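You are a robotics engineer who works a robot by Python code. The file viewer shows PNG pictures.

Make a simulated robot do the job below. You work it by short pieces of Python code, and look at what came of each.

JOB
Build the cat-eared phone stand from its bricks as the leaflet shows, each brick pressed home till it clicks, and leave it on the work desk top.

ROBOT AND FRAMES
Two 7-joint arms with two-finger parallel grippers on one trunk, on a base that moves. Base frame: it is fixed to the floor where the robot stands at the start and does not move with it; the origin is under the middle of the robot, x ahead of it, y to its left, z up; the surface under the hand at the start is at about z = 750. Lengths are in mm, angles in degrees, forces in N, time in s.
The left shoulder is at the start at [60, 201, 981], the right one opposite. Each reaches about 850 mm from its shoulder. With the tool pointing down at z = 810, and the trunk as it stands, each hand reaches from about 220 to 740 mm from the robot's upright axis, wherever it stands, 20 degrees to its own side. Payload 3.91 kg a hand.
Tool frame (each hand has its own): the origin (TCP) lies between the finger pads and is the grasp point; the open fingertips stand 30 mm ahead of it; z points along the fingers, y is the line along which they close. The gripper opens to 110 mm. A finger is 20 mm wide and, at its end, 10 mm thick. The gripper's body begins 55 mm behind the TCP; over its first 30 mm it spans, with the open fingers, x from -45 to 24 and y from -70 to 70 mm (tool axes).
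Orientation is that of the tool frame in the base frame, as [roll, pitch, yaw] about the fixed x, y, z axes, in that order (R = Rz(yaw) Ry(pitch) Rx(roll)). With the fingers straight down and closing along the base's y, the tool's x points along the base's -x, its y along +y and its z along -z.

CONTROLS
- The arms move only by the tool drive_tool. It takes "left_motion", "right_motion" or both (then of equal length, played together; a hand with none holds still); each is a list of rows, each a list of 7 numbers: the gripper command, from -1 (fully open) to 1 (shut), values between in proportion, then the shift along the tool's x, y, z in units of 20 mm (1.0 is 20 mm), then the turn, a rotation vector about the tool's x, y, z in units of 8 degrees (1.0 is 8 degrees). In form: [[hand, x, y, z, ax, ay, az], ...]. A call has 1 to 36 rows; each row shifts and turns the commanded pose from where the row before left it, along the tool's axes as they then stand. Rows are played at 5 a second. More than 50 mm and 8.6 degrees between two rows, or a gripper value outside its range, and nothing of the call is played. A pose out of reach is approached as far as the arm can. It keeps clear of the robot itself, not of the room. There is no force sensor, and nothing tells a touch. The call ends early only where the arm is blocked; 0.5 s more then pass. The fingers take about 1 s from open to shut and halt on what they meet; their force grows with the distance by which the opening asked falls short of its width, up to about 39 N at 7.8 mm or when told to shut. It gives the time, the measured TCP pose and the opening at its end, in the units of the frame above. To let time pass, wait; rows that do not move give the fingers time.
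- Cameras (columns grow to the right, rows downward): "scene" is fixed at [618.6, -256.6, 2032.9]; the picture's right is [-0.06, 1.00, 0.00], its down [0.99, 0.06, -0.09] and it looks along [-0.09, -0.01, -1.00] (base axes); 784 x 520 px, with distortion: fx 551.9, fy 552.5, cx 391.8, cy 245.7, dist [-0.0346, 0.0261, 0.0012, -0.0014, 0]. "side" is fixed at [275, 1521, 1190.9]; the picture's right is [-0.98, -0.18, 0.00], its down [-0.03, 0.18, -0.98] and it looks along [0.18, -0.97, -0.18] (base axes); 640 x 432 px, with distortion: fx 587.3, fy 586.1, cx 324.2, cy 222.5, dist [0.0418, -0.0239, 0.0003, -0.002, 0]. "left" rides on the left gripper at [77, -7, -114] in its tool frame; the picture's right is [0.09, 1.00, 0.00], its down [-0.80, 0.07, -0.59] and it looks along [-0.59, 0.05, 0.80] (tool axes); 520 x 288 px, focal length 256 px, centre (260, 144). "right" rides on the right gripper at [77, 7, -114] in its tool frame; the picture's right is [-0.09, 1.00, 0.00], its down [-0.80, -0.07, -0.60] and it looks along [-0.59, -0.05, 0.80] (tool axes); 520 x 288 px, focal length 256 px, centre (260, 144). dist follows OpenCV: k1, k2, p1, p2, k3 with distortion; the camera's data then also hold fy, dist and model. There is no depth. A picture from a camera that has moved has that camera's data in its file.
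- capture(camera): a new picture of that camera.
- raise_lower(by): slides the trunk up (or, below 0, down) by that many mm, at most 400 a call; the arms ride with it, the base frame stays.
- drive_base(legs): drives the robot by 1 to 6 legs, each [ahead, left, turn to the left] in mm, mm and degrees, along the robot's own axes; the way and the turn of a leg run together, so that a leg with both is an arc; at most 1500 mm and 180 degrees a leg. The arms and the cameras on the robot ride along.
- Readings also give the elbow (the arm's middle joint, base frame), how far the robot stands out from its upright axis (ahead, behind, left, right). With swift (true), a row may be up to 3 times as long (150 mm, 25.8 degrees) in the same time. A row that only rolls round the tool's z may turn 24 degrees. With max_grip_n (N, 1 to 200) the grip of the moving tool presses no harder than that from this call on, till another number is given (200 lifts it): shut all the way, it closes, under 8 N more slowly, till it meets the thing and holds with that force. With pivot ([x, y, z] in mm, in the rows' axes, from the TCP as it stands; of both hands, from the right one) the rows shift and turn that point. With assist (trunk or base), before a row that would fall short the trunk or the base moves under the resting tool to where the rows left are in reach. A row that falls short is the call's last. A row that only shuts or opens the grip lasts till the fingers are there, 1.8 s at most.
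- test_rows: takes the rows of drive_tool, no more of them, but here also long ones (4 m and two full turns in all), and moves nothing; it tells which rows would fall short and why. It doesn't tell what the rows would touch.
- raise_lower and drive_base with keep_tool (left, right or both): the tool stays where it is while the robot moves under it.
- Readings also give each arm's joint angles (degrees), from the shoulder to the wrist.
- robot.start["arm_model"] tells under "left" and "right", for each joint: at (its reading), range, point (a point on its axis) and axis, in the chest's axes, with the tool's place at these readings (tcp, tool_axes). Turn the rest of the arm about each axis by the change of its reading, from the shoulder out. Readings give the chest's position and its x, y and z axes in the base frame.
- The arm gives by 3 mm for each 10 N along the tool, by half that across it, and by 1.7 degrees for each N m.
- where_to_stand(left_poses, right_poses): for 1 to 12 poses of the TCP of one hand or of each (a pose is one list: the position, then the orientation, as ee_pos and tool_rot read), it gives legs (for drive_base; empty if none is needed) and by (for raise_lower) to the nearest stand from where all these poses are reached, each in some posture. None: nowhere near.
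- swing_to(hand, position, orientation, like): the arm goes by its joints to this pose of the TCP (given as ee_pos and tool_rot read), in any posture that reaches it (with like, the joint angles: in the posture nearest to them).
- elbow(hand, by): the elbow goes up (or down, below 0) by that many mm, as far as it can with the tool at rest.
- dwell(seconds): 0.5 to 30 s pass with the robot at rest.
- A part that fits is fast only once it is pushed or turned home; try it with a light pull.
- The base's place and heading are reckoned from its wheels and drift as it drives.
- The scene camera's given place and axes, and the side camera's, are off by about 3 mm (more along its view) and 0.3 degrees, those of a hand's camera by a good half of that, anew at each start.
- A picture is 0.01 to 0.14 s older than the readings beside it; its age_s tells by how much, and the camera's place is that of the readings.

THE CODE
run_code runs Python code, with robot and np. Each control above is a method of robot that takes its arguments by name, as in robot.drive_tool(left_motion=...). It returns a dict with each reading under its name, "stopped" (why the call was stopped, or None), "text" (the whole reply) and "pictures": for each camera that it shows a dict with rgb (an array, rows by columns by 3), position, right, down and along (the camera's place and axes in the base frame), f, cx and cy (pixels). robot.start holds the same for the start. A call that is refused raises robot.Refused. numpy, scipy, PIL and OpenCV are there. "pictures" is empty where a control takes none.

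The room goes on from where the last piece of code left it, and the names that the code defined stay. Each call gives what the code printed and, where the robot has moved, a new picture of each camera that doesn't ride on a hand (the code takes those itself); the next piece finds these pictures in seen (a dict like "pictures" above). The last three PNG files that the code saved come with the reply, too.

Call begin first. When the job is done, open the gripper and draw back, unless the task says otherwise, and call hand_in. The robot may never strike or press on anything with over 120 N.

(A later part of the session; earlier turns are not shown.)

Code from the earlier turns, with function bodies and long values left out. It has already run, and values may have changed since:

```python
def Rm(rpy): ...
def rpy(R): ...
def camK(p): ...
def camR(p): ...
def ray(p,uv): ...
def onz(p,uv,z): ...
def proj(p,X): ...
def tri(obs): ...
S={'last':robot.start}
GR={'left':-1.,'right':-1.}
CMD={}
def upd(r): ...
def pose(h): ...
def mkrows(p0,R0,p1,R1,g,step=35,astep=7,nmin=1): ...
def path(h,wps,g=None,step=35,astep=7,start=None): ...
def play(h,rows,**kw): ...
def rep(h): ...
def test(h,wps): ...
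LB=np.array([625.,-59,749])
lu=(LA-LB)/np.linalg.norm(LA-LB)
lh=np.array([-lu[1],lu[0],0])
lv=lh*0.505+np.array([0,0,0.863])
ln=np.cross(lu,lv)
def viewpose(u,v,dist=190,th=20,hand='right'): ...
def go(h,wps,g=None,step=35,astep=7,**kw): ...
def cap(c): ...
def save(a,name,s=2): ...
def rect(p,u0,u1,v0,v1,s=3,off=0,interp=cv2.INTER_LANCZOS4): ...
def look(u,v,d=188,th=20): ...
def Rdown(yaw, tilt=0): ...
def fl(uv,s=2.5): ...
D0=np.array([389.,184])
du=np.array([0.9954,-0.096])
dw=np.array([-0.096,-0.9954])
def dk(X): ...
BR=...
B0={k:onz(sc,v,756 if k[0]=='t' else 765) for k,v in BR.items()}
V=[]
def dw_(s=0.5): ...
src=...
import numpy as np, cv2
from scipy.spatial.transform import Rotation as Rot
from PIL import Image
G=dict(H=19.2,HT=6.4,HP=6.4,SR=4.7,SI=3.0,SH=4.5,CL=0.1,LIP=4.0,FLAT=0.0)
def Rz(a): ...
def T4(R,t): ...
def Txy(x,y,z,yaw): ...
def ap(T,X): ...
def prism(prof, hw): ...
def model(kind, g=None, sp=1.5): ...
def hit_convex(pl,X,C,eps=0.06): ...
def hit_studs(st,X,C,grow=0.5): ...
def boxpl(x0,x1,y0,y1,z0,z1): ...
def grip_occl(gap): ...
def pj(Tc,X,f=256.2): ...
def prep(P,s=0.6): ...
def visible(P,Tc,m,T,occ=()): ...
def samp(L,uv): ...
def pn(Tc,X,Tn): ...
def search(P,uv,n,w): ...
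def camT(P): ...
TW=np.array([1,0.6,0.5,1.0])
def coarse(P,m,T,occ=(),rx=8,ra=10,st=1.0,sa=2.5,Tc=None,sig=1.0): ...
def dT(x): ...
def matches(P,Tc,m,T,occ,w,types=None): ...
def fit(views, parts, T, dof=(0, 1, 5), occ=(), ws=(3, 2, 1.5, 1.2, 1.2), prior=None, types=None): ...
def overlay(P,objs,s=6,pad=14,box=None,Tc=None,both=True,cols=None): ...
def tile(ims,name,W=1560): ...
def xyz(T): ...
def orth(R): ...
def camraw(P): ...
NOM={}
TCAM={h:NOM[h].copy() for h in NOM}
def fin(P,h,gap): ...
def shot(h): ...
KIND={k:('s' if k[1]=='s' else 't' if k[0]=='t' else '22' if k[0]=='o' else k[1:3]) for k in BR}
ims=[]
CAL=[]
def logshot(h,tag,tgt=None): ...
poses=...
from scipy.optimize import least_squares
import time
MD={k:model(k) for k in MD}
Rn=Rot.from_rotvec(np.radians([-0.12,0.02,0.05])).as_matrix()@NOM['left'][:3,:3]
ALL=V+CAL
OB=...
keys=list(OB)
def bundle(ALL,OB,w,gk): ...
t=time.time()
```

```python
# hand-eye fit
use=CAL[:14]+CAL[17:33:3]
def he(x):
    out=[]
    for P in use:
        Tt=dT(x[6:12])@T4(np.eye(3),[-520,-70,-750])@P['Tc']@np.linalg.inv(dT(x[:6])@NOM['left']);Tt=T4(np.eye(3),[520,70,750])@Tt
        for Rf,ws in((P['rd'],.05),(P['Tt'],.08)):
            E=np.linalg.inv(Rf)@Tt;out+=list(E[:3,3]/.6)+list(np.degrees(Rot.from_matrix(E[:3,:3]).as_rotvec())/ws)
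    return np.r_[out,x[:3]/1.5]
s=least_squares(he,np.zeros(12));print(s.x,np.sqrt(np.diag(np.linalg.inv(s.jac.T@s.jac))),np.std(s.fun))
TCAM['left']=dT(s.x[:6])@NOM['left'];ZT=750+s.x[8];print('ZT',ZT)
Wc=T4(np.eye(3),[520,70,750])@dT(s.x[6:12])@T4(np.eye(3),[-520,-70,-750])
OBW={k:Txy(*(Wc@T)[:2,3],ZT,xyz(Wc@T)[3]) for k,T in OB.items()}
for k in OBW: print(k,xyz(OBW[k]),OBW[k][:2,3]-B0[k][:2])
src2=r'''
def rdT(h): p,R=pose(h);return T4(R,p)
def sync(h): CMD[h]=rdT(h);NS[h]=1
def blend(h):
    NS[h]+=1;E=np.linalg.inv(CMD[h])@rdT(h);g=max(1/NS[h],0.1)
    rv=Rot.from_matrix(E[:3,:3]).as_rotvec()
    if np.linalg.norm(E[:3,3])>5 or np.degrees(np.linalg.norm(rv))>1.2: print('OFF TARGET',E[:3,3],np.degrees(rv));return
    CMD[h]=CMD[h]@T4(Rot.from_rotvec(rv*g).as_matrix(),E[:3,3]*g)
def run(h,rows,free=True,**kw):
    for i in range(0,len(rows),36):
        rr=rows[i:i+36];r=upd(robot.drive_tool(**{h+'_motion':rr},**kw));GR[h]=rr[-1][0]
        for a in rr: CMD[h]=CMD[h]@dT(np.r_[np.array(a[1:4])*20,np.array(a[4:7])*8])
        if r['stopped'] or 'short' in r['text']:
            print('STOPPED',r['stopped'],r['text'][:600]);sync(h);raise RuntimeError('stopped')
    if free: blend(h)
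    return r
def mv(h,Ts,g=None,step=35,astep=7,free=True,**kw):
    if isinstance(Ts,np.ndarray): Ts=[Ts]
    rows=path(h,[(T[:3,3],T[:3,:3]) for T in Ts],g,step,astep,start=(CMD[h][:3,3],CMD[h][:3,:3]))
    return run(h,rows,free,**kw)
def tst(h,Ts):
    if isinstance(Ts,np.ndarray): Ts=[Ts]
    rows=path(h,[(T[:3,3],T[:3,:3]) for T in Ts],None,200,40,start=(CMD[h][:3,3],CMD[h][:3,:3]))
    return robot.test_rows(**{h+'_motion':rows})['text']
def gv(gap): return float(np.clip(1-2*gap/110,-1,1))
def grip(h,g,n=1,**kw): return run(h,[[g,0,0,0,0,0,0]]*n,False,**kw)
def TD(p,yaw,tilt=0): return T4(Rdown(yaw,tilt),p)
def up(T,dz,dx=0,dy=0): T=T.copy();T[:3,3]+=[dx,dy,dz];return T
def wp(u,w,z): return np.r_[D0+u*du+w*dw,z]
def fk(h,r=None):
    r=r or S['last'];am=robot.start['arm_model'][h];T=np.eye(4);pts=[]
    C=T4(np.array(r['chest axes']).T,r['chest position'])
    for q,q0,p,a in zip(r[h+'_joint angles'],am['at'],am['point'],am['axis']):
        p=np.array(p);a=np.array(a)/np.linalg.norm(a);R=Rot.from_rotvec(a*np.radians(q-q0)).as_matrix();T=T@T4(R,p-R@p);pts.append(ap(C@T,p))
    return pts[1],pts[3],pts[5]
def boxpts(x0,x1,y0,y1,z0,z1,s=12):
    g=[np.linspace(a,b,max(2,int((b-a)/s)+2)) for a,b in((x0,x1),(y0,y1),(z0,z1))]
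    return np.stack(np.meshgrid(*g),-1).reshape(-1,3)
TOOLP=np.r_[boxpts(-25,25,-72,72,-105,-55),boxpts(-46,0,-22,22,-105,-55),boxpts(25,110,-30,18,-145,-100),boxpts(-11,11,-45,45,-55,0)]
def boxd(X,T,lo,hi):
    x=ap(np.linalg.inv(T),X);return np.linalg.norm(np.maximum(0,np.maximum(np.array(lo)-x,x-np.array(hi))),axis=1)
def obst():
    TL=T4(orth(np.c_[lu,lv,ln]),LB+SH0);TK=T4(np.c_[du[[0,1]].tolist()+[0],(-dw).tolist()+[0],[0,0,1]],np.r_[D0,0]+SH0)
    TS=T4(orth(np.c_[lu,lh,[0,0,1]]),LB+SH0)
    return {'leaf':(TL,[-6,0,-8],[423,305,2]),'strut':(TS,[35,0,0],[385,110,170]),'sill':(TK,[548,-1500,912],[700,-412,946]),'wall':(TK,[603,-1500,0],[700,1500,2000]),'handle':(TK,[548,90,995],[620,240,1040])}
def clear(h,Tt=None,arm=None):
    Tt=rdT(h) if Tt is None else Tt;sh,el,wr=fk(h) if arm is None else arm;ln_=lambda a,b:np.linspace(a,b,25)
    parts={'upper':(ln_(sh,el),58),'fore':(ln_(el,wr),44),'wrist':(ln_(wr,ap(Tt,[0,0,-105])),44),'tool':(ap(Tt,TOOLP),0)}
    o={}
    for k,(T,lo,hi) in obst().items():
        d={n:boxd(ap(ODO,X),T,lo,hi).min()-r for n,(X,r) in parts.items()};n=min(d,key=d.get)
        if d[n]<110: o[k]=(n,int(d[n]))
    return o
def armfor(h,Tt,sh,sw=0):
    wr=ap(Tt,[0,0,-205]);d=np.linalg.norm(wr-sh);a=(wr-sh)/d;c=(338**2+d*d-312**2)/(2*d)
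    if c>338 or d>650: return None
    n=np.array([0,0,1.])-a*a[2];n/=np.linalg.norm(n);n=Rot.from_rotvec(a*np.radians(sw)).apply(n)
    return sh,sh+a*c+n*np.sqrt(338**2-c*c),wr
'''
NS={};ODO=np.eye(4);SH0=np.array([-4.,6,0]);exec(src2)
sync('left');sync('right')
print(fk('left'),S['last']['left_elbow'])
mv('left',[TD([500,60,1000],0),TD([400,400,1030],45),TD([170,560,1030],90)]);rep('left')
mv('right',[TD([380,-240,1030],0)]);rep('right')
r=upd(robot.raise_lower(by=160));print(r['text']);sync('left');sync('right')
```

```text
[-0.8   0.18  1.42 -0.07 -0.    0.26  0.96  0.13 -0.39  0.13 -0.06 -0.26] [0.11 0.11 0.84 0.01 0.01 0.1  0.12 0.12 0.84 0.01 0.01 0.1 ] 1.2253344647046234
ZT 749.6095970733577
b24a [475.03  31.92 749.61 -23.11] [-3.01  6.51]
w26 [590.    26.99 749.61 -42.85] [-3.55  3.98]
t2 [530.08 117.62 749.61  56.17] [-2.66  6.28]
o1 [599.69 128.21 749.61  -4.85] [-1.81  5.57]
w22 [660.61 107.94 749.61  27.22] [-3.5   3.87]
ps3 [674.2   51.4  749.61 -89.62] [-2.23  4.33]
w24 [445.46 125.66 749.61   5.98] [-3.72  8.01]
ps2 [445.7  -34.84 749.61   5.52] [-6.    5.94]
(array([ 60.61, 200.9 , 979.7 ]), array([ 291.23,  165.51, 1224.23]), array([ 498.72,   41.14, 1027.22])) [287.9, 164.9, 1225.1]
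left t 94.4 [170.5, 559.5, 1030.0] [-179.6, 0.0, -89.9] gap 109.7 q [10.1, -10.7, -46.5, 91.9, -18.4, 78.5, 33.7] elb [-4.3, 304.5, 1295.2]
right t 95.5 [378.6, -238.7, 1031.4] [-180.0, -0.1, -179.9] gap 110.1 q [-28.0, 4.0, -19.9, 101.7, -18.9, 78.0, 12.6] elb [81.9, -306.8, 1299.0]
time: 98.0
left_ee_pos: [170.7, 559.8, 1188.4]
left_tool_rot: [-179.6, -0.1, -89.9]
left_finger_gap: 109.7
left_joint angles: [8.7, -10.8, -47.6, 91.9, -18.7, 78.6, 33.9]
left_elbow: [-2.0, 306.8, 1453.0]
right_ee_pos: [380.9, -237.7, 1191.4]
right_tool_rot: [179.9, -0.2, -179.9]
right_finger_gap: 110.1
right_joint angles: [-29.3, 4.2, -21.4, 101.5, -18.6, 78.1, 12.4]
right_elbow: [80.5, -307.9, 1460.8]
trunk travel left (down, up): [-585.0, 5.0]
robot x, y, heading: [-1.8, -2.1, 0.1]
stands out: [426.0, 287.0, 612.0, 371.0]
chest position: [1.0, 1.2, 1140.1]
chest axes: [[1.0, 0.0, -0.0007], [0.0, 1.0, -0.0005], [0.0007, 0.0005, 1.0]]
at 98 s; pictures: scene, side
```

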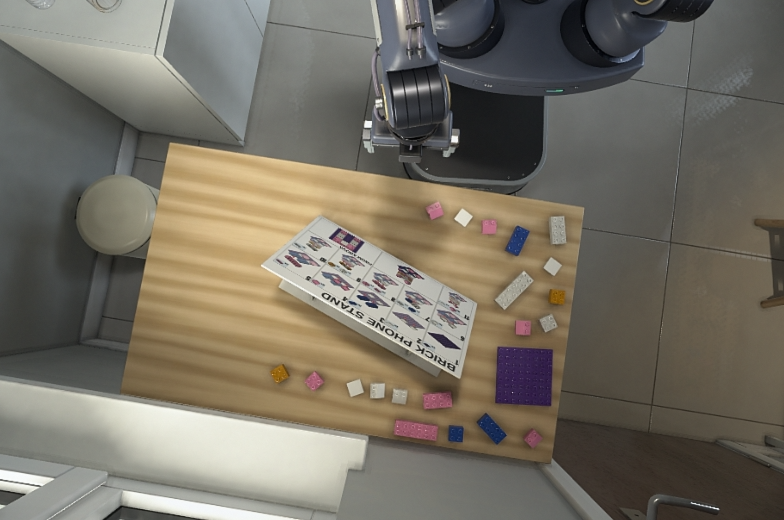

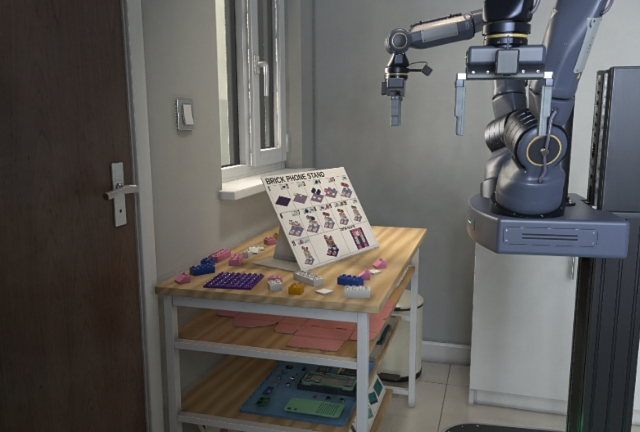

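```python
print(tst('left',[TD([170,560,1188],140,10),TD([170,560,1188],195,20)]))
mv('left',[TD([170,560,1188],140,10),TD([170,560,1188],195,20)]);rep('left')
P1=shot('left');save(P1['rgb'][::-1,::-1],'a.png',2.5)
mv('left',[TD([170,560,1188],140,10),TD([170,560,1188],90,0)]);rep('left')
```

```text
every row is in reach
left t 101.5 [170.4, 559.9, 1188.0] [179.8, 20.1, 15.2] gap 109.7 q [23.9, 2.4, -34.5, 84.7, -22.5, 91.4, 139.3] elb [76.1, 324.3, 1457.0]
left t 105.1 [170.0, 559.1, 1188.9] [179.8, 0.3, -90.3] gap 109.7 q [10.5, -10.8, -45.8, 92.4, -19.2, 78.2, 33.9] elb [-0.8, 307.7, 1456.3]
at 105 s; pictures: scene, side, a.png
```

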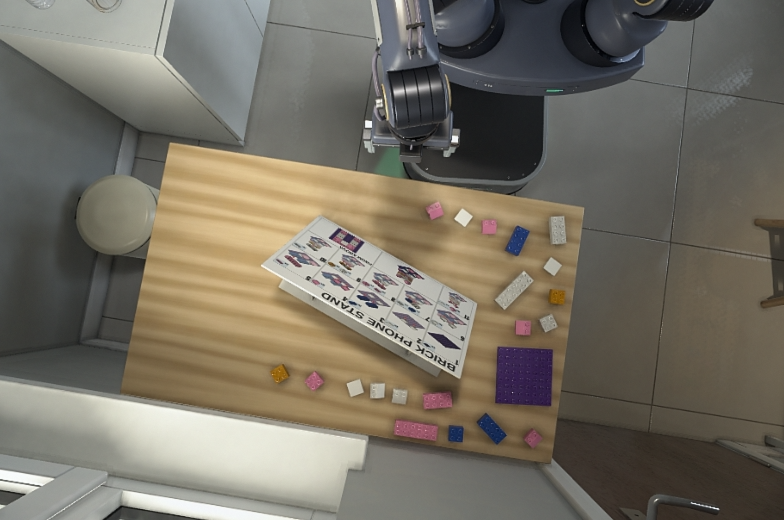

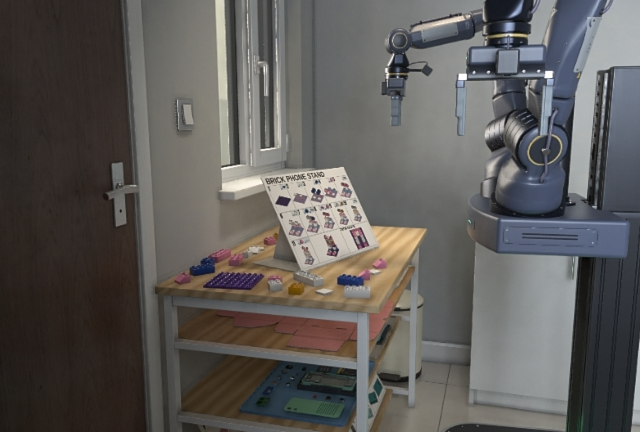

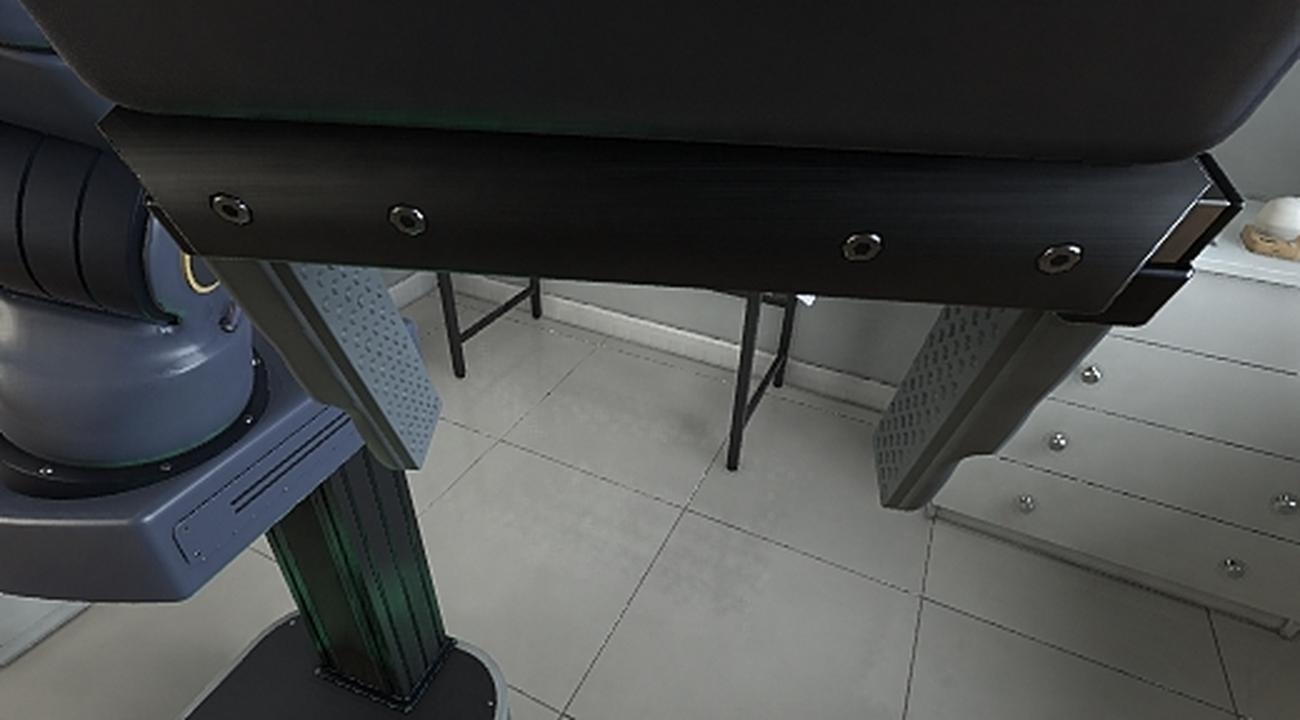

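```python
def base(legs):
    r=upd(robot.drive_base(legs=legs));sync('left');sync('right');b=r['robot x, y, heading']
    print('stopped',r['stopped'],b,'desk',dk(ap(ODO,[b[0],b[1],0])),r['stands out']);return r
base([[0,0,-95.6],[270,30,0]])
```

```text
stopped None [1.6, -273.0, -96.3] desk [-341.75  492.09] [426.0, 287.0, 610.0, 370.0]
at 112 s; pictures: scene, side
```

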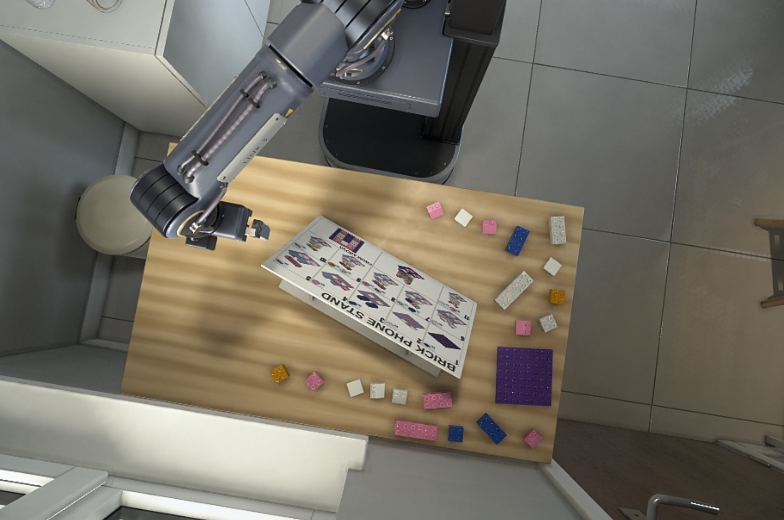

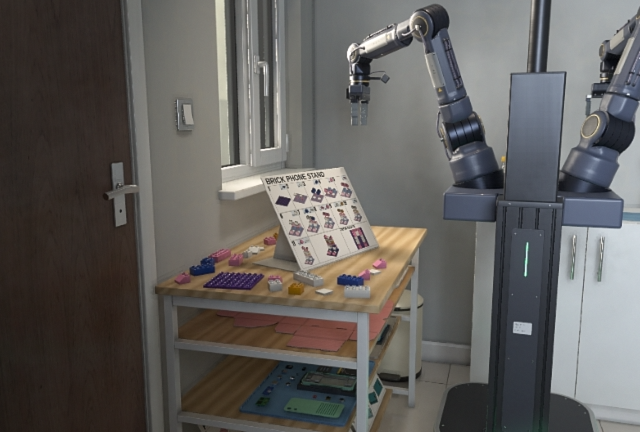

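```python
base([[0,65,0.7]])
YU=-5.5
T=TD(wp(430,560,1130),YU)
print(tst('left',T));mv('left',T);rep('left');print(clear('left'),fk('left'))
P1=shot('left');save(P1['rgb'][:200],'a.png',3)
```

```text
stopped None [62.4, -277.8, -95.4] desk [-280.76  491.03] [425.0, 287.0, 611.0, 370.0]
every row is in reach
left t 115.5 [762.9, -413.7, 1131.1] [179.8, 0.0, 174.5] gap 109.7 q [51.1, 24.3, -59.7, 67.3, 26.1, 79.7, -15.0] elb [458.1, -464.0, 1394.0]
{} (array([ 261.5 , -357.06, 1141.49]), array([ 460.05, -463.34, 1393.52]), array([ 762.82, -412.49, 1338.  ]))
at 116 s; pictures: scene, side, a.png
```

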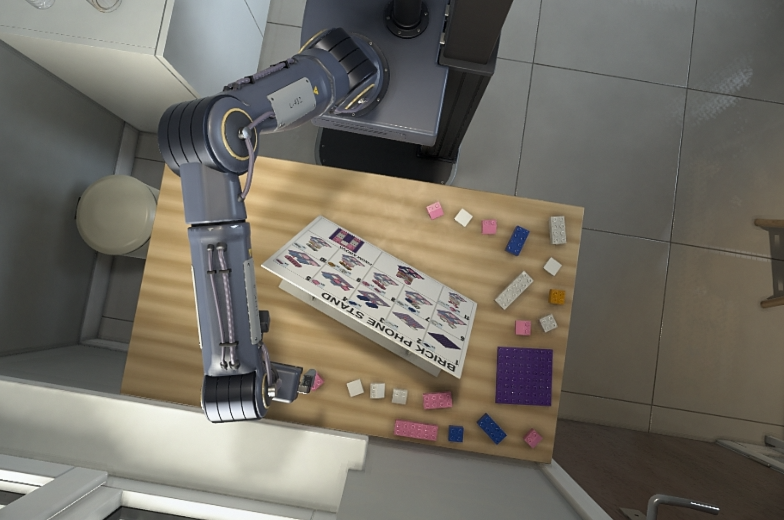

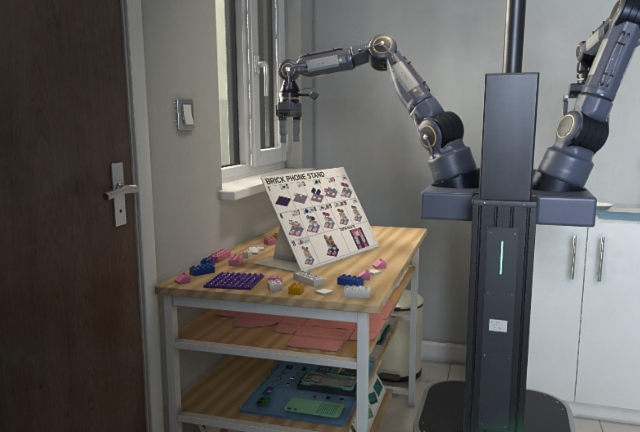

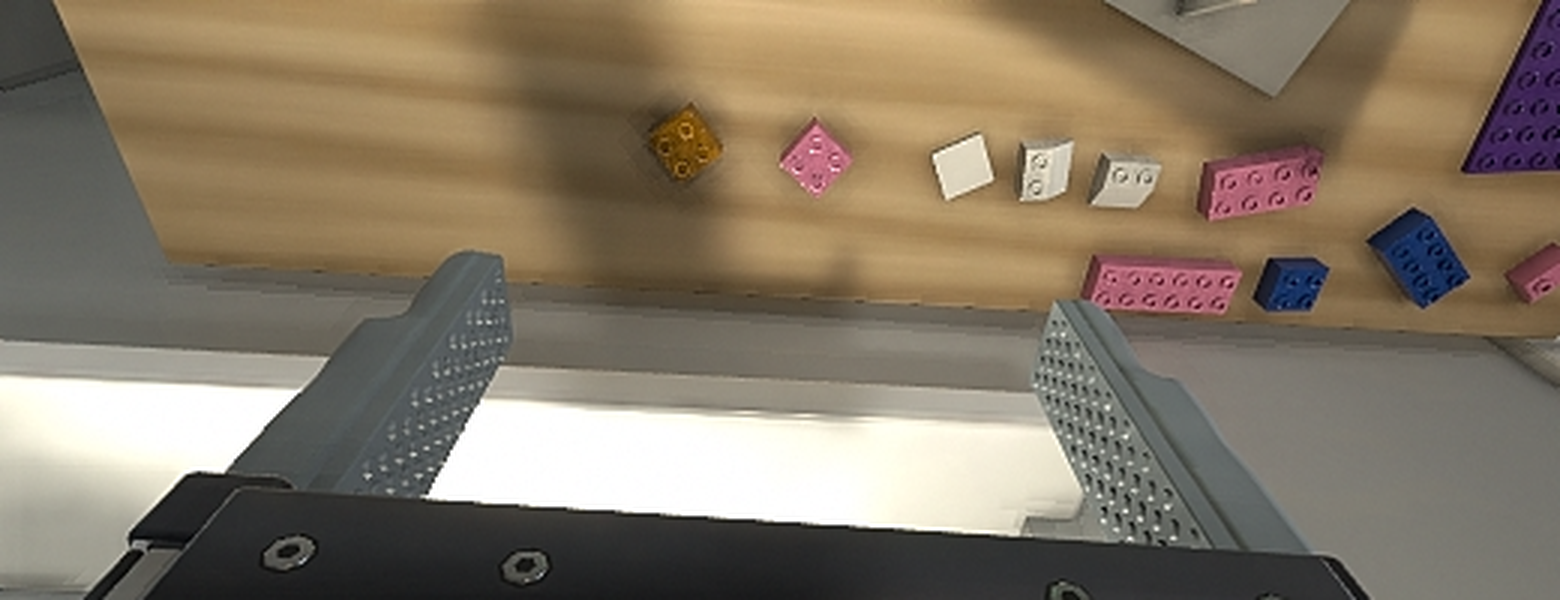

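```python
def locate(P,k,xy,yaw,rx=8,ra=20,occ=(),z=None):
    m=MD[KIND[k]];T=Txy(xy[0],xy[1],ZT if z is None else z,yaw)
    T,s=coarse(P,m,T,occ,rx=rx,ra=ra,st=1.0 if rx<=10 else 1.5)
    T,i=fit([P],[(m,np.eye(4))],T,occ=occ);i['s']=round(s,2);return T,i
def pix2w(P,uv,z):
    Tc=camT(P);d=Tc[:3,:3]@np.array([(uv[0]-259.5)/256.2,(uv[1]-143.5)/256.2,1]);return Tc[:3,3]+d*(z-Tc[2,3])/d[2]
CUR={};ims=[]
for k,uv,yaw in [('o2',(684,146),35),('p22',(816,160),45),('t3',(963,166),21),('ws2',(1046,170),96),('ws1',(1128,180),0),('p24',(1265,185),100),('p26',(1168,286),88),('b22',(1297,286),0),('b24b',(1422,260),42)]:
    xy=pix2w(P1,(uv[0]/3,uv[1]/3),ZT+(6 if k[0]=='t' else 18))
    CUR[k],i=locate(P1,k,xy,yaw,rx=6,ra=15);print(k,xyz(CUR[k]),CUR[k][:2,3]-B0[k][:2]-SH0[:2],i)
def rigid(A,B):
    A=np.array(A);B=np.array(B);a=A-A.mean(0);b=B-B.mean(0);an=np.degrees(np.arctan2((a[:,0]*b[:,1]-a[:,1]*b[:,0]).sum(),(a*b).sum()))
    t=B.mean(0)-Rz(an)[:2,:2]@A.mean(0);return Txy(t[0],t[1],0,an)
ODO=rigid([CUR[k][:2,3] for k in CUR],[B0[k][:2]+SH0[:2] for k in CUR]);print(xyz(ODO))
for k in CUR: OBW[k]=ODO@CUR[k]
print('sill top edge, lower edge',dk(ap(ODO,[pix2w(P1,(780/3,402/3),942),pix2w(P1,(780/3,378/3),915)])-SH0))
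print('wall',dk(ap(ODO,[pix2w(P1,(780/3,298/3),750)])-SH0))
save(overlay(P1,[(MD[KIND[k]],CUR[k]) for k in CUR],s=4,both=False),'a.png',1)
sh=fk('left')[0]
for k,yaws in [('o2',[35,-55]),('p22',[45,-45]),('t3',[21,-69]),('ws2',[96,-84,6])]:
    for y in yaws:
        T=TD(CUR[k][:3,3]+[0,0,33],y)
        print(k,y,[clear('left',T,armfor('left',T,sh,sw)) for sw in(0,25)],clear('left',up(T,120,-30,3),armfor('left',up(T,120,-30,3),sh,0)),clear('left',up(T,200,-30,3),armfor('left',up(T,200,-30,3),sh,0)))
```

```text
o2 [ 823.84 -470.89  749.61   35.49] [15.95 24.1 ] {'n': 249, 'inl': 0.76, 'rms': 0.31, 'sd': array([0.23, 0.25, 1.06]), 's': np.float64(0.39)}
p22 [ 833.6  -390.77  749.61   46.33] [14.92 23.94] {'n': 249, 'inl': 0.72, 'rms': 0.25, 'sd': array([0.23, 0.24, 0.99]), 's': np.float64(0.33)}
t3 [ 842.06 -297.3   749.61   22.94] [ 9.62 24.2 ] {'n': 126, 'inl': 0.99, 'rms': 0.14, 'sd': array([0.3 , 0.26, 1.23]), 's': np.float64(0.56)}
ws2 [ 842.83 -246.17  749.61   93.15] [10.4  24.96] {'n': 215, 'inl': 0.88, 'rms': 0.2, 'sd': array([0.23, 0.25, 0.98]), 's': np.float64(0.41)}
ws1 [ 852.54 -195.26  749.61   -4.51] [ 9.85 23.23] {'n': 215, 'inl': 0.83, 'rms': 0.19, 'sd': array([0.24, 0.27, 0.95]), 's': np.float64(0.38)}
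p24 [ 853.32 -109.35  749.61   98.73] [ 6.58 25.25] {'n': 408, 'inl': 0.76, 'rms': 0.25, 'sd': array([0.21, 0.17, 0.48]), 's': np.float64(0.36)}
p26 [ 922.57 -152.68  749.61   86.33] [ 6.85 27.74] {'n': 496, 'inl': 0.83, 'rms': 0.26, 'sd': array([0.23, 0.17, 0.34]), 's': np.float64(0.36)}
b22 [924.15 -62.19 749.61  -0.9 ] [ 6.93 28.04] {'n': 244, 'inl': 0.82, 'rms': 0.28, 'sd': array([0.28, 0.29, 1.15]), 's': np.float64(0.51)}
b24b [906.65  17.68 749.61  47.74] [ 4.95 27.44] {'n': 399, 'inl': 0.8, 'rms': 0.24, 'sd': array([0.29, 0.14, 0.39]), 's': np.float64(0.47)}
[-4.12 -4.31  0.   -1.4 ]
sill top edge, lower edge [[552.3  579.68]
 [555.94 579.3 ]]
wall [[593.85 576.05]]
o2 35 [{'leaf': ('fore', 70), 'sill': ('wrist', 17), 'wall': ('tool', 51)}, {'leaf': ('fore', 68), 'sill': ('wrist', 17), 'wall': ('tool', 51)}] {'leaf': ('tool', 95), 'sill': ('tool', 28), 'wall': ('tool', 81)} {'leaf': ('tool', 100), 'sill': ('tool', 65), 'wall': ('tool', 81)}
o2 -55 [{'leaf': ('fore', 70), 'sill': ('wrist', 17), 'wall': ('tool', 44)}, {'leaf': ('fore', 68), 'sill': ('wrist', 17), 'wall': ('tool', 44)}] {'leaf': ('tool', 60), 'sill': ('tool', 22), 'wall': ('tool', 74)} {'leaf': ('tool', 95), 'sill': ('tool', 61), 'wall': ('tool', 74)}
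p22 45 [{'leaf': ('fore', 58), 'sill': ('wrist', 13), 'wall': ('tool', 41)}, {'leaf': ('fore', 59), 'sill': ('wrist', 13), 'wall': ('tool', 41)}] {'leaf': ('tool', 70), 'sill': ('tool', 20), 'wall': ('tool', 71)} {'leaf': ('tool', 76), 'sill': ('tool', 58), 'wall': ('tool', 71)}
p22 -45 [{'leaf': ('fore', 58), 'sill': ('wrist', 13), 'wall': ('tool', 46)}, {'leaf': ('fore', 59), 'sill': ('wrist', 13), 'wall': ('tool', 46)}] {'leaf': ('tool', 33), 'sill': ('tool', 24), 'wall': ('tool', 76)} {'leaf': ('tool', 80), 'sill': ('tool', 61), 'wall': ('tool', 76)}
t3 21 [{'leaf': ('fore', 36), 'strut': ('tool', 105), 'sill': ('wrist', 11), 'wall': ('tool', 57)}, {'leaf': ('fore', 39), 'strut': ('tool', 105), 'sill': ('wrist', 11), 'wall': ('tool', 57)}] {'leaf': ('tool', 26), 'strut': ('tool', 105), 'sill': ('tool', 34), 'wall': ('tool', 87)} {'leaf': ('tool', 55), 'sill': ('tool', 67), 'wall': ('tool', 87)}
t3 -69 [{'leaf': ('fore', 36), 'strut': ('tool', 96), 'sill': ('wrist', 11), 'wall': ('tool', 34)}, {'leaf': ('fore', 39), 'strut': ('tool', 96), 'sill': ('wrist', 11), 'wall': ('tool', 34)}] {'leaf': ('tool', 17), 'strut': ('tool', 105), 'sill': ('tool', 15), 'wall': ('tool', 64)} {'leaf': ('tool', 55), 'sill': ('tool', 54), 'wall': ('tool', 64)}
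ws2 96 [{'leaf': ('fore', 21), 'strut': ('tool', 100), 'sill': ('tool', 9), 'wall': ('tool', 38)}, {'leaf': ('fore', 25), 'strut': ('tool', 100), 'sill': ('tool', 9), 'wall': ('tool', 38)}] {'leaf': ('tool', 20), 'strut': ('tool', 81), 'sill': ('tool', 17), 'wall': ('tool', 68)} {'leaf': ('tool', 35), 'sill': ('tool', 55), 'wall': ('tool', 68)}
ws2 -84 [{'leaf': ('fore', 21), 'strut': ('tool', 94), 'sill': ('wrist', 14), 'wall': ('tool', 38)}, {'leaf': ('fore', 25), 'strut': ('tool', 94), 'sill': ('wrist', 14), 'wall': ('tool', 38)}] {'leaf': ('tool', 15), 'strut': ('tool', 81), 'sill': ('tool', 17), 'wall': ('tool', 68)} {'leaf': ('tool', 35), 'sill': ('tool', 55), 'wall': ('tool', 68)}
ws2 6 [{'leaf': ('fore', 21), 'strut': ('tool', 70), 'sill': ('wrist', 14), 'wall': ('tool', 64)}, {'leaf': ('fore', 25), 'strut': ('tool', 70), 'sill': ('wrist', 14), 'wall': ('tool', 64)}] {'leaf': ('tool', 0), 'strut': ('tool', 93), 'sill': ('tool', 41), 'wall': ('tool', 94)} {'leaf': ('tool', 47), 'sill': ('tool', 78), 'wall': ('tool', 94)}
at 116 s; pictures: a.png
```

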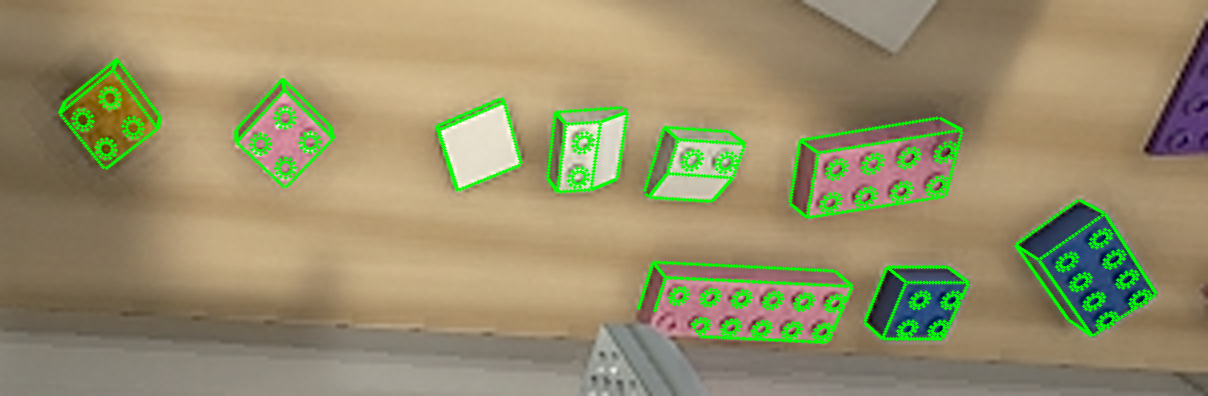

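```python
def W2O(T): return np.linalg.inv(ODO)@T
def dwp(u,w,z): return ap(np.linalg.inv(ODO),wp(u,w,z)+SH0)
def odk(X): return dk(ap(ODO,X)-SH0)
def fingerpic(P,s=8):
    out=[]
    for sg in(-1,1):
        X=np.array([[x,sg*P['gap']/2,z] for x in(-10,10) for z in np.arange(0,31,2.5)]+[[x,sg*P['gap']/2,30] for x in np.arange(-10,11,2.5)]+[[10,sg*(P['gap']/2+y),30] for y in(2.5,5,7.5,10)])
        uv=pj(P['Tcam'],X);x0,y0=(uv.min(0)-12).astype(int);x1,y1=(uv.max(0)+12).astype(int)
        im=cv2.resize(P['rgb'][y0:y1,x0:x1],None,fx=s,fy=s,interpolation=cv2.INTER_CUBIC)
        for u,v in uv: cv2.circle(im,(int((u-x0+.5)*s),int((v-y0+.5)*s)),2,(255,0,0),-1)
        out.append(im)
    return out
tile(fingerpic(P1),'b.png')
b=CUR['o2'][:3,3]
for z,off in [(1050,-40),(950,-40),(880,-38),(830,-25)]:
    T=TD([b[0]+off,b[1],z],35.5,8);mv('left',T,g=gv(70));print(z,clear('left'),odk(fk('left')[1]))
rep('left');P=shot('left');T,i=locate(P,'o2',b,35.5,rx=6,ra=5);print(xyz(T),i)
tile([overlay(P,[(MD['22'],T)],s=3,box=[0,0,520,200],both=False)],'a.png')
```

```text
1050 {'wall': ('tool', 97)} [133.07 724.81]
950 {'leaf': ('tool', 83), 'sill': ('tool', 63), 'wall': ('tool', 96)} [161.39 736.24]
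880 {'leaf': ('tool', 85), 'sill': ('tool', 39), 'wall': ('tool', 94)} [182.78 741.04]
830 {'leaf': ('fore', 85), 'sill': ('tool', 27), 'wall': ('tool', 80)} [200.93 736.12]
left t 119.9 [800.4, -471.0, 831.3] [180.0, 8.0, -144.5] gap 70.1 q [56.3, 59.2, -52.2, 67.4, 47.9, 46.6, 24.4] elb [528.8, -547.5, 1219.6]
[ 824.45 -470.07  749.61   34.21] {'n': 212, 'inl': 0.9, 'rms': 0.24, 'sd': array([0.11, 0.1 , 0.48]), 's': np.float64(0.45)}
at 120 s; pictures: scene, side, b.png, a.png
```

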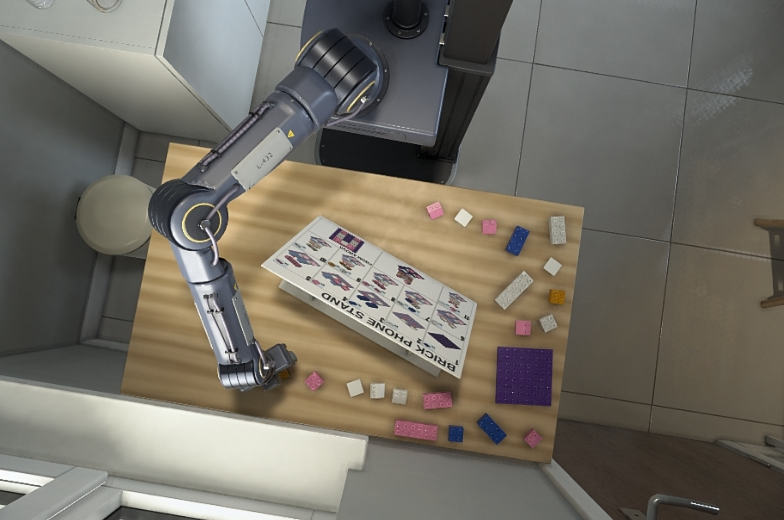

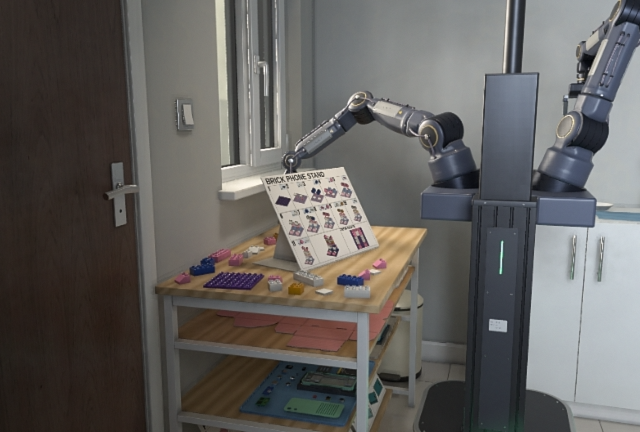

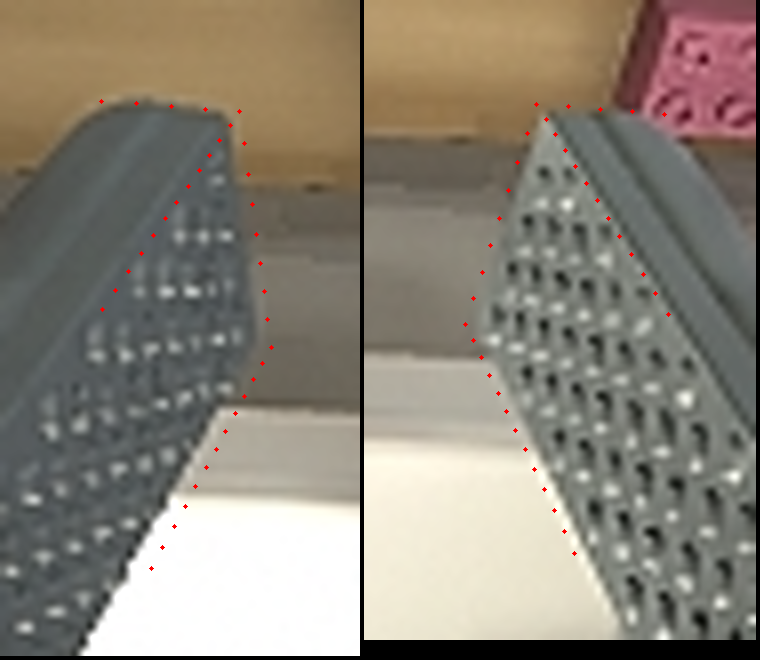

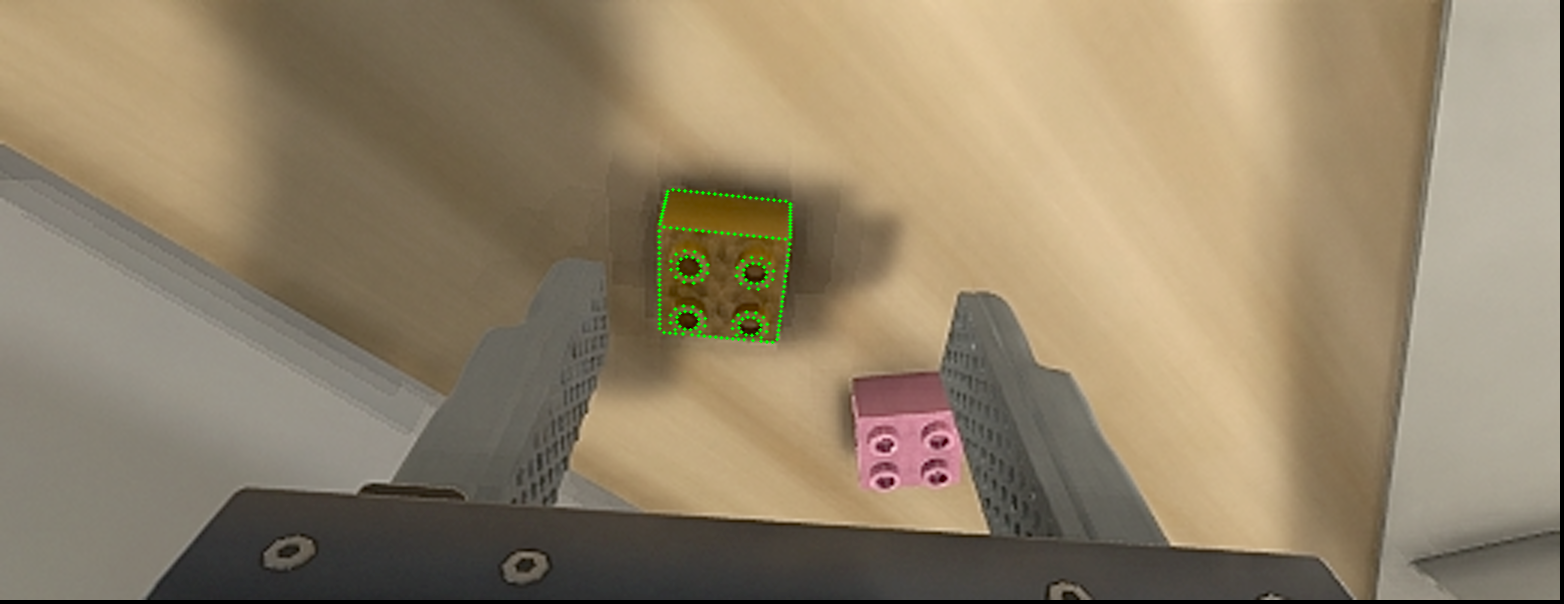

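```python
def tipT(p,yaw,tilt=0):
    R=Rdown(yaw,tilt);return T4(R,np.array(p)-R[:,2]*30)
def near(a,ref,mod): return ref+(a-ref+mod/2)%mod-mod/2
def rel(P,Tgoal,h='left'):
    # goal given in the frame of picture P -> commanded frame (position by difference, tilt kept level)
    T=Tgoal.copy();T[:2,3]+=CMD[h][:2,3]-P['Tt'][:2,3];return T
def locz(P,k,T,occ=()):
    T2,i=fit([P],[(MD[KIND[k]],np.eye(4))],T,dof=(0,1,2,5),occ=occ,prior=[50,50,.6,50],ws=(1.5,1.2,1.2));return T2,i
def inhand(P,k,Tg,dof=(0,1,2,3,4,5),prior=(3,3,1,.7,.7,1),ws=(3,2,1.5,1.2,1.2)):
    T,i=fit([P],[(MD[KIND[k]],np.eye(4))],P['Tt']@Tg,dof=dof,prior=prior,ws=ws);return np.linalg.inv(P['Tt'])@T,i
def dd(A,B): E=np.linalg.inv(A)@B;return np.r_[E[:3,3],np.degrees(Rot.from_matrix(E[:3,:3]).as_rotvec())]
T,i=locz(P,'o2',T);print(xyz(T),i)
yaw=xyz(T)[3];Gt=rel(P,tipT([T[0,3],T[1,3],ZT+6],yaw,8))
mv('left',[up(Gt,26)],g=gv(56));print(clear('left'))
P=shot('left');T,i=locate(P,'o2',T[:2,3],yaw,rx=4,ra=2.5);T,i=locz(P,'o2',T);print(xyz(T),i)
yaw=xyz(T)[3];G0=tipT([T[0,3],T[1,3],ZT+6],yaw,8);Gt=rel(P,G0);Tg=np.linalg.inv(G0)@Txy(T[0,3],T[1,3],ZT,yaw)
mv('left',Gt,step=15);print(clear('left'));Pa=shot('left')
grip('left',1);rep('left');Pb=shot('left')
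mv('left',up(CMD['left'],30,-20),step=15);rep('left');Pc=shot('left')
ims=[]
for Q in(Pa,Pb,Pc):
    Th,i=inhand(Q,'o2',Tg);print(dd(Tg,Th),i);ims.append(overlay(Q,[(MD['22'],Q['Tt']@Th)],s=5,pad=24,both=False))
tile(ims,'a.png')
```

```text
[ 824.38 -470.12  749.73   34.22] {'n': 212, 'inl': 0.89, 'rms': 0.24, 'sd': array([0.34, 0.1 , 0.5 , 0.48])}
{'leaf': ('fore', 78), 'sill': ('tool', 9), 'wall': ('tool', 60)}
[ 825.02 -470.45  749.72   34.35] {'n': 212, 'inl': 0.88, 'rms': 0.25, 'sd': array([0.29, 0.09, 0.45, 0.43])}
{'leaf': ('fore', 61), 'sill': ('tool', 21), 'wall': ('tool', 60)}
left t 122.6 [821.0, -473.4, 786.6] [179.7, 8.0, -145.6] gap 30.5 q [61.4, 66.8, -50.2, 56.7, 48.2, 47.4, 27.0] elb [543.9, -537.0, 1170.0]
left t 123.8 [800.2, -474.5, 815.0] [179.7, 7.9, -145.6] gap 30.4 q [57.2, 60.9, -50.6, 66.1, 47.4, 45.4, 24.3] elb [533.6, -545.4, 1211.8]
[-0.08 -0.12 -0.64  0.12  0.23  0.4 ] {'n': 209, 'inl': 0.92, 'rms': 0.23, 'sd': array([0.38, 0.19, 0.44, 0.51, 0.42, 0.42])}
[ 0.37 -0.04 -0.62 -0.02  0.14  0.02] {'n': 171, 'inl': 0.91, 'rms': 0.21, 'sd': array([0.41, 0.23, 0.49, 0.54, 0.43, 0.49])}
[ 0.29 -0.17 -0.62 -0.14  0.26 -0.02] {'n': 171, 'inl': 0.95, 'rms': 0.2, 'sd': array([0.41, 0.21, 0.48, 0.53, 0.42, 0.49])}
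at 124 s; pictures: scene, side, a.png
```

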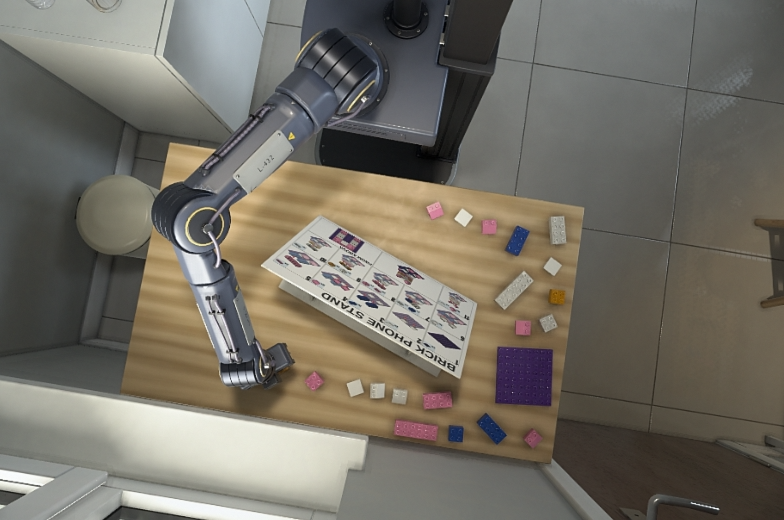

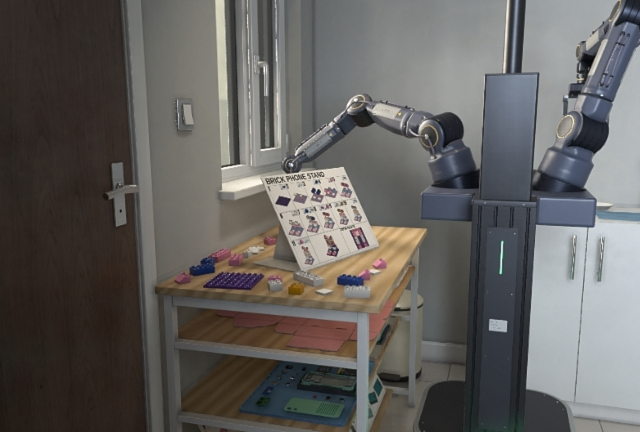

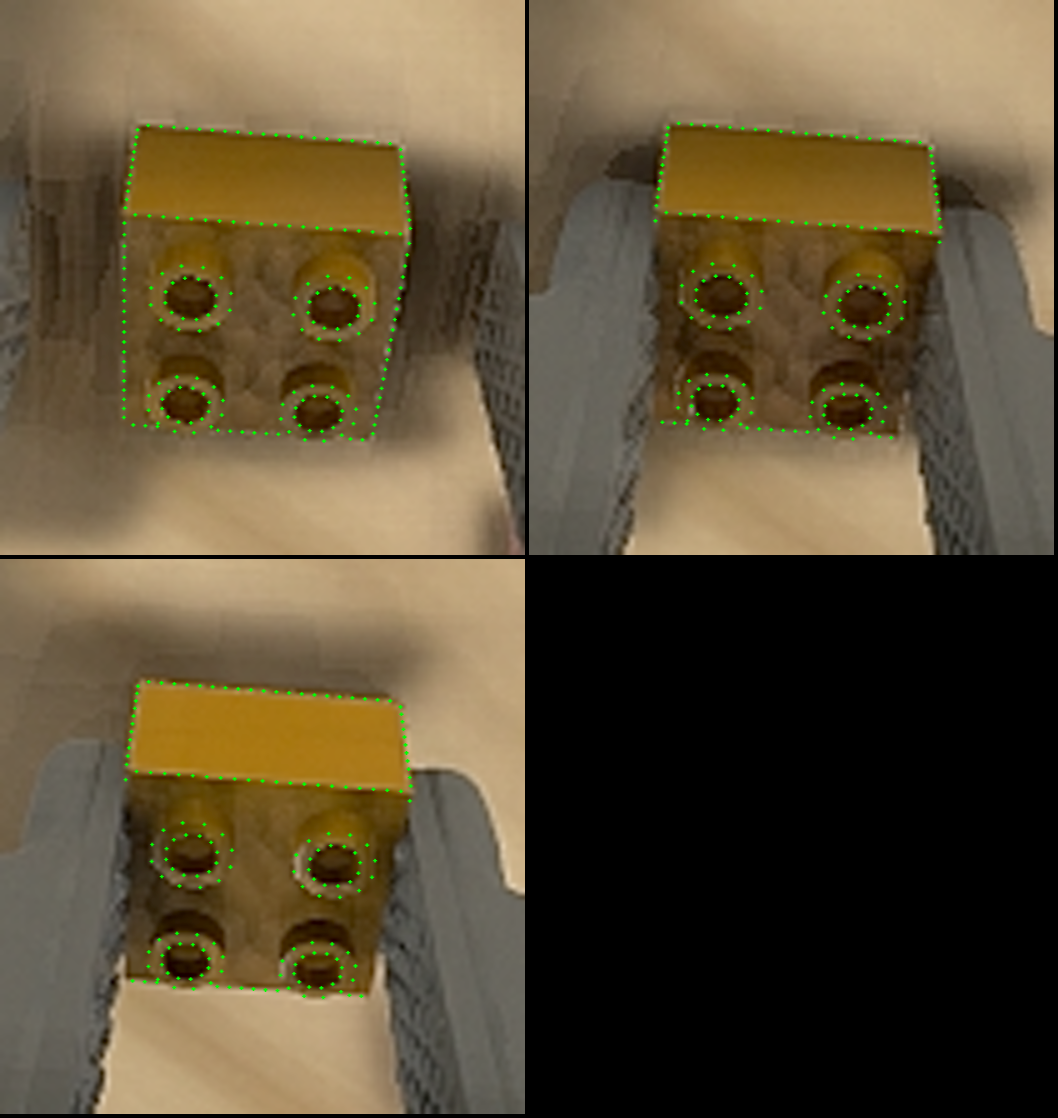

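```python
def ydesk(a): return a-xyz(ODO)[3]-5.5   # desk-frame yaw (0 = toward the wall) -> robot frame
def tyaw(T): return np.degrees(np.arctan2(-T[1,0],-T[0,0]))
def setdown(k,Tg,u,w,yawd,tilt,zs=1100,gap=50):
    # Tg: brick in tool frame
    Tt=tipT(dwp(u,w,ZT),ydesk(yawd),tilt);b=(Tt@Tg)[:3,3];Tt[:3,3]+=dwp(u,w,ZT)-b
    c=CMD['left'];way=[up(Tt,zs-Tt[2,3]),up(Tt,60)]
    t=tst('left',way+[Tt]);assert t=='every row is in reach',t
    mv('left',way[0]);mv('left',up(Tt,200));print(clear('left'));mv('left',way[1]);print(clear('left'))
    P=shot('left')
    mv('left',up(Tt,8),step=25);mv('left',up(Tt,-0.5),step=4,free=False)
    grip('left',gv(gap));mv('left',up(Tt,45));Q=shot('left');B=Tt@Tg
    T,i=locate(Q,k,B[:2,3],xyz(B)[3],rx=4,ra=5);print(k,'set down',xyz(T),odk(T[:3,3]),i);OBW[k]=ODO@T
    return P,Q,T
c=CMD['left'].copy()
mv('left',[up(c,15,-18),up(c,285,-20)]);print(clear('left'))
P,Q,T=setdown('o2',Tg,158,330,90,8)
tile([overlay(Q,[(MD['22'],T)],s=3,box=[0,0,520,200],both=False)],'a.png');rep('left')
```

```text
{'wall': ('tool', 101)}
{'strut': ('tool', 61)}
OFF TARGET [-0.96 -0.26  5.4 ] [ 0.17 -0.   -0.2 ]
{'leaf': ('tool', 49), 'strut': ('tool', 0)}
o2 set down [ 517.84 -136.09  749.61   86.05] [157.59 329.42] {'n': 217, 'inl': 0.83, 'rms': 0.25, 'sd': array([0.1 , 0.09, 0.43]), 's': np.float64(0.48)}
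left t 136.7 [519.5, -139.4, 829.2] [179.9, 8.0, -93.9] gap 50.4 q [-10.7, -53.1, -128.6, 117.4, -90.4, 29.0, 128.0] elb [402.5, -107.4, 1314.3]
at 137 s; pictures: scene, side, a.png
```

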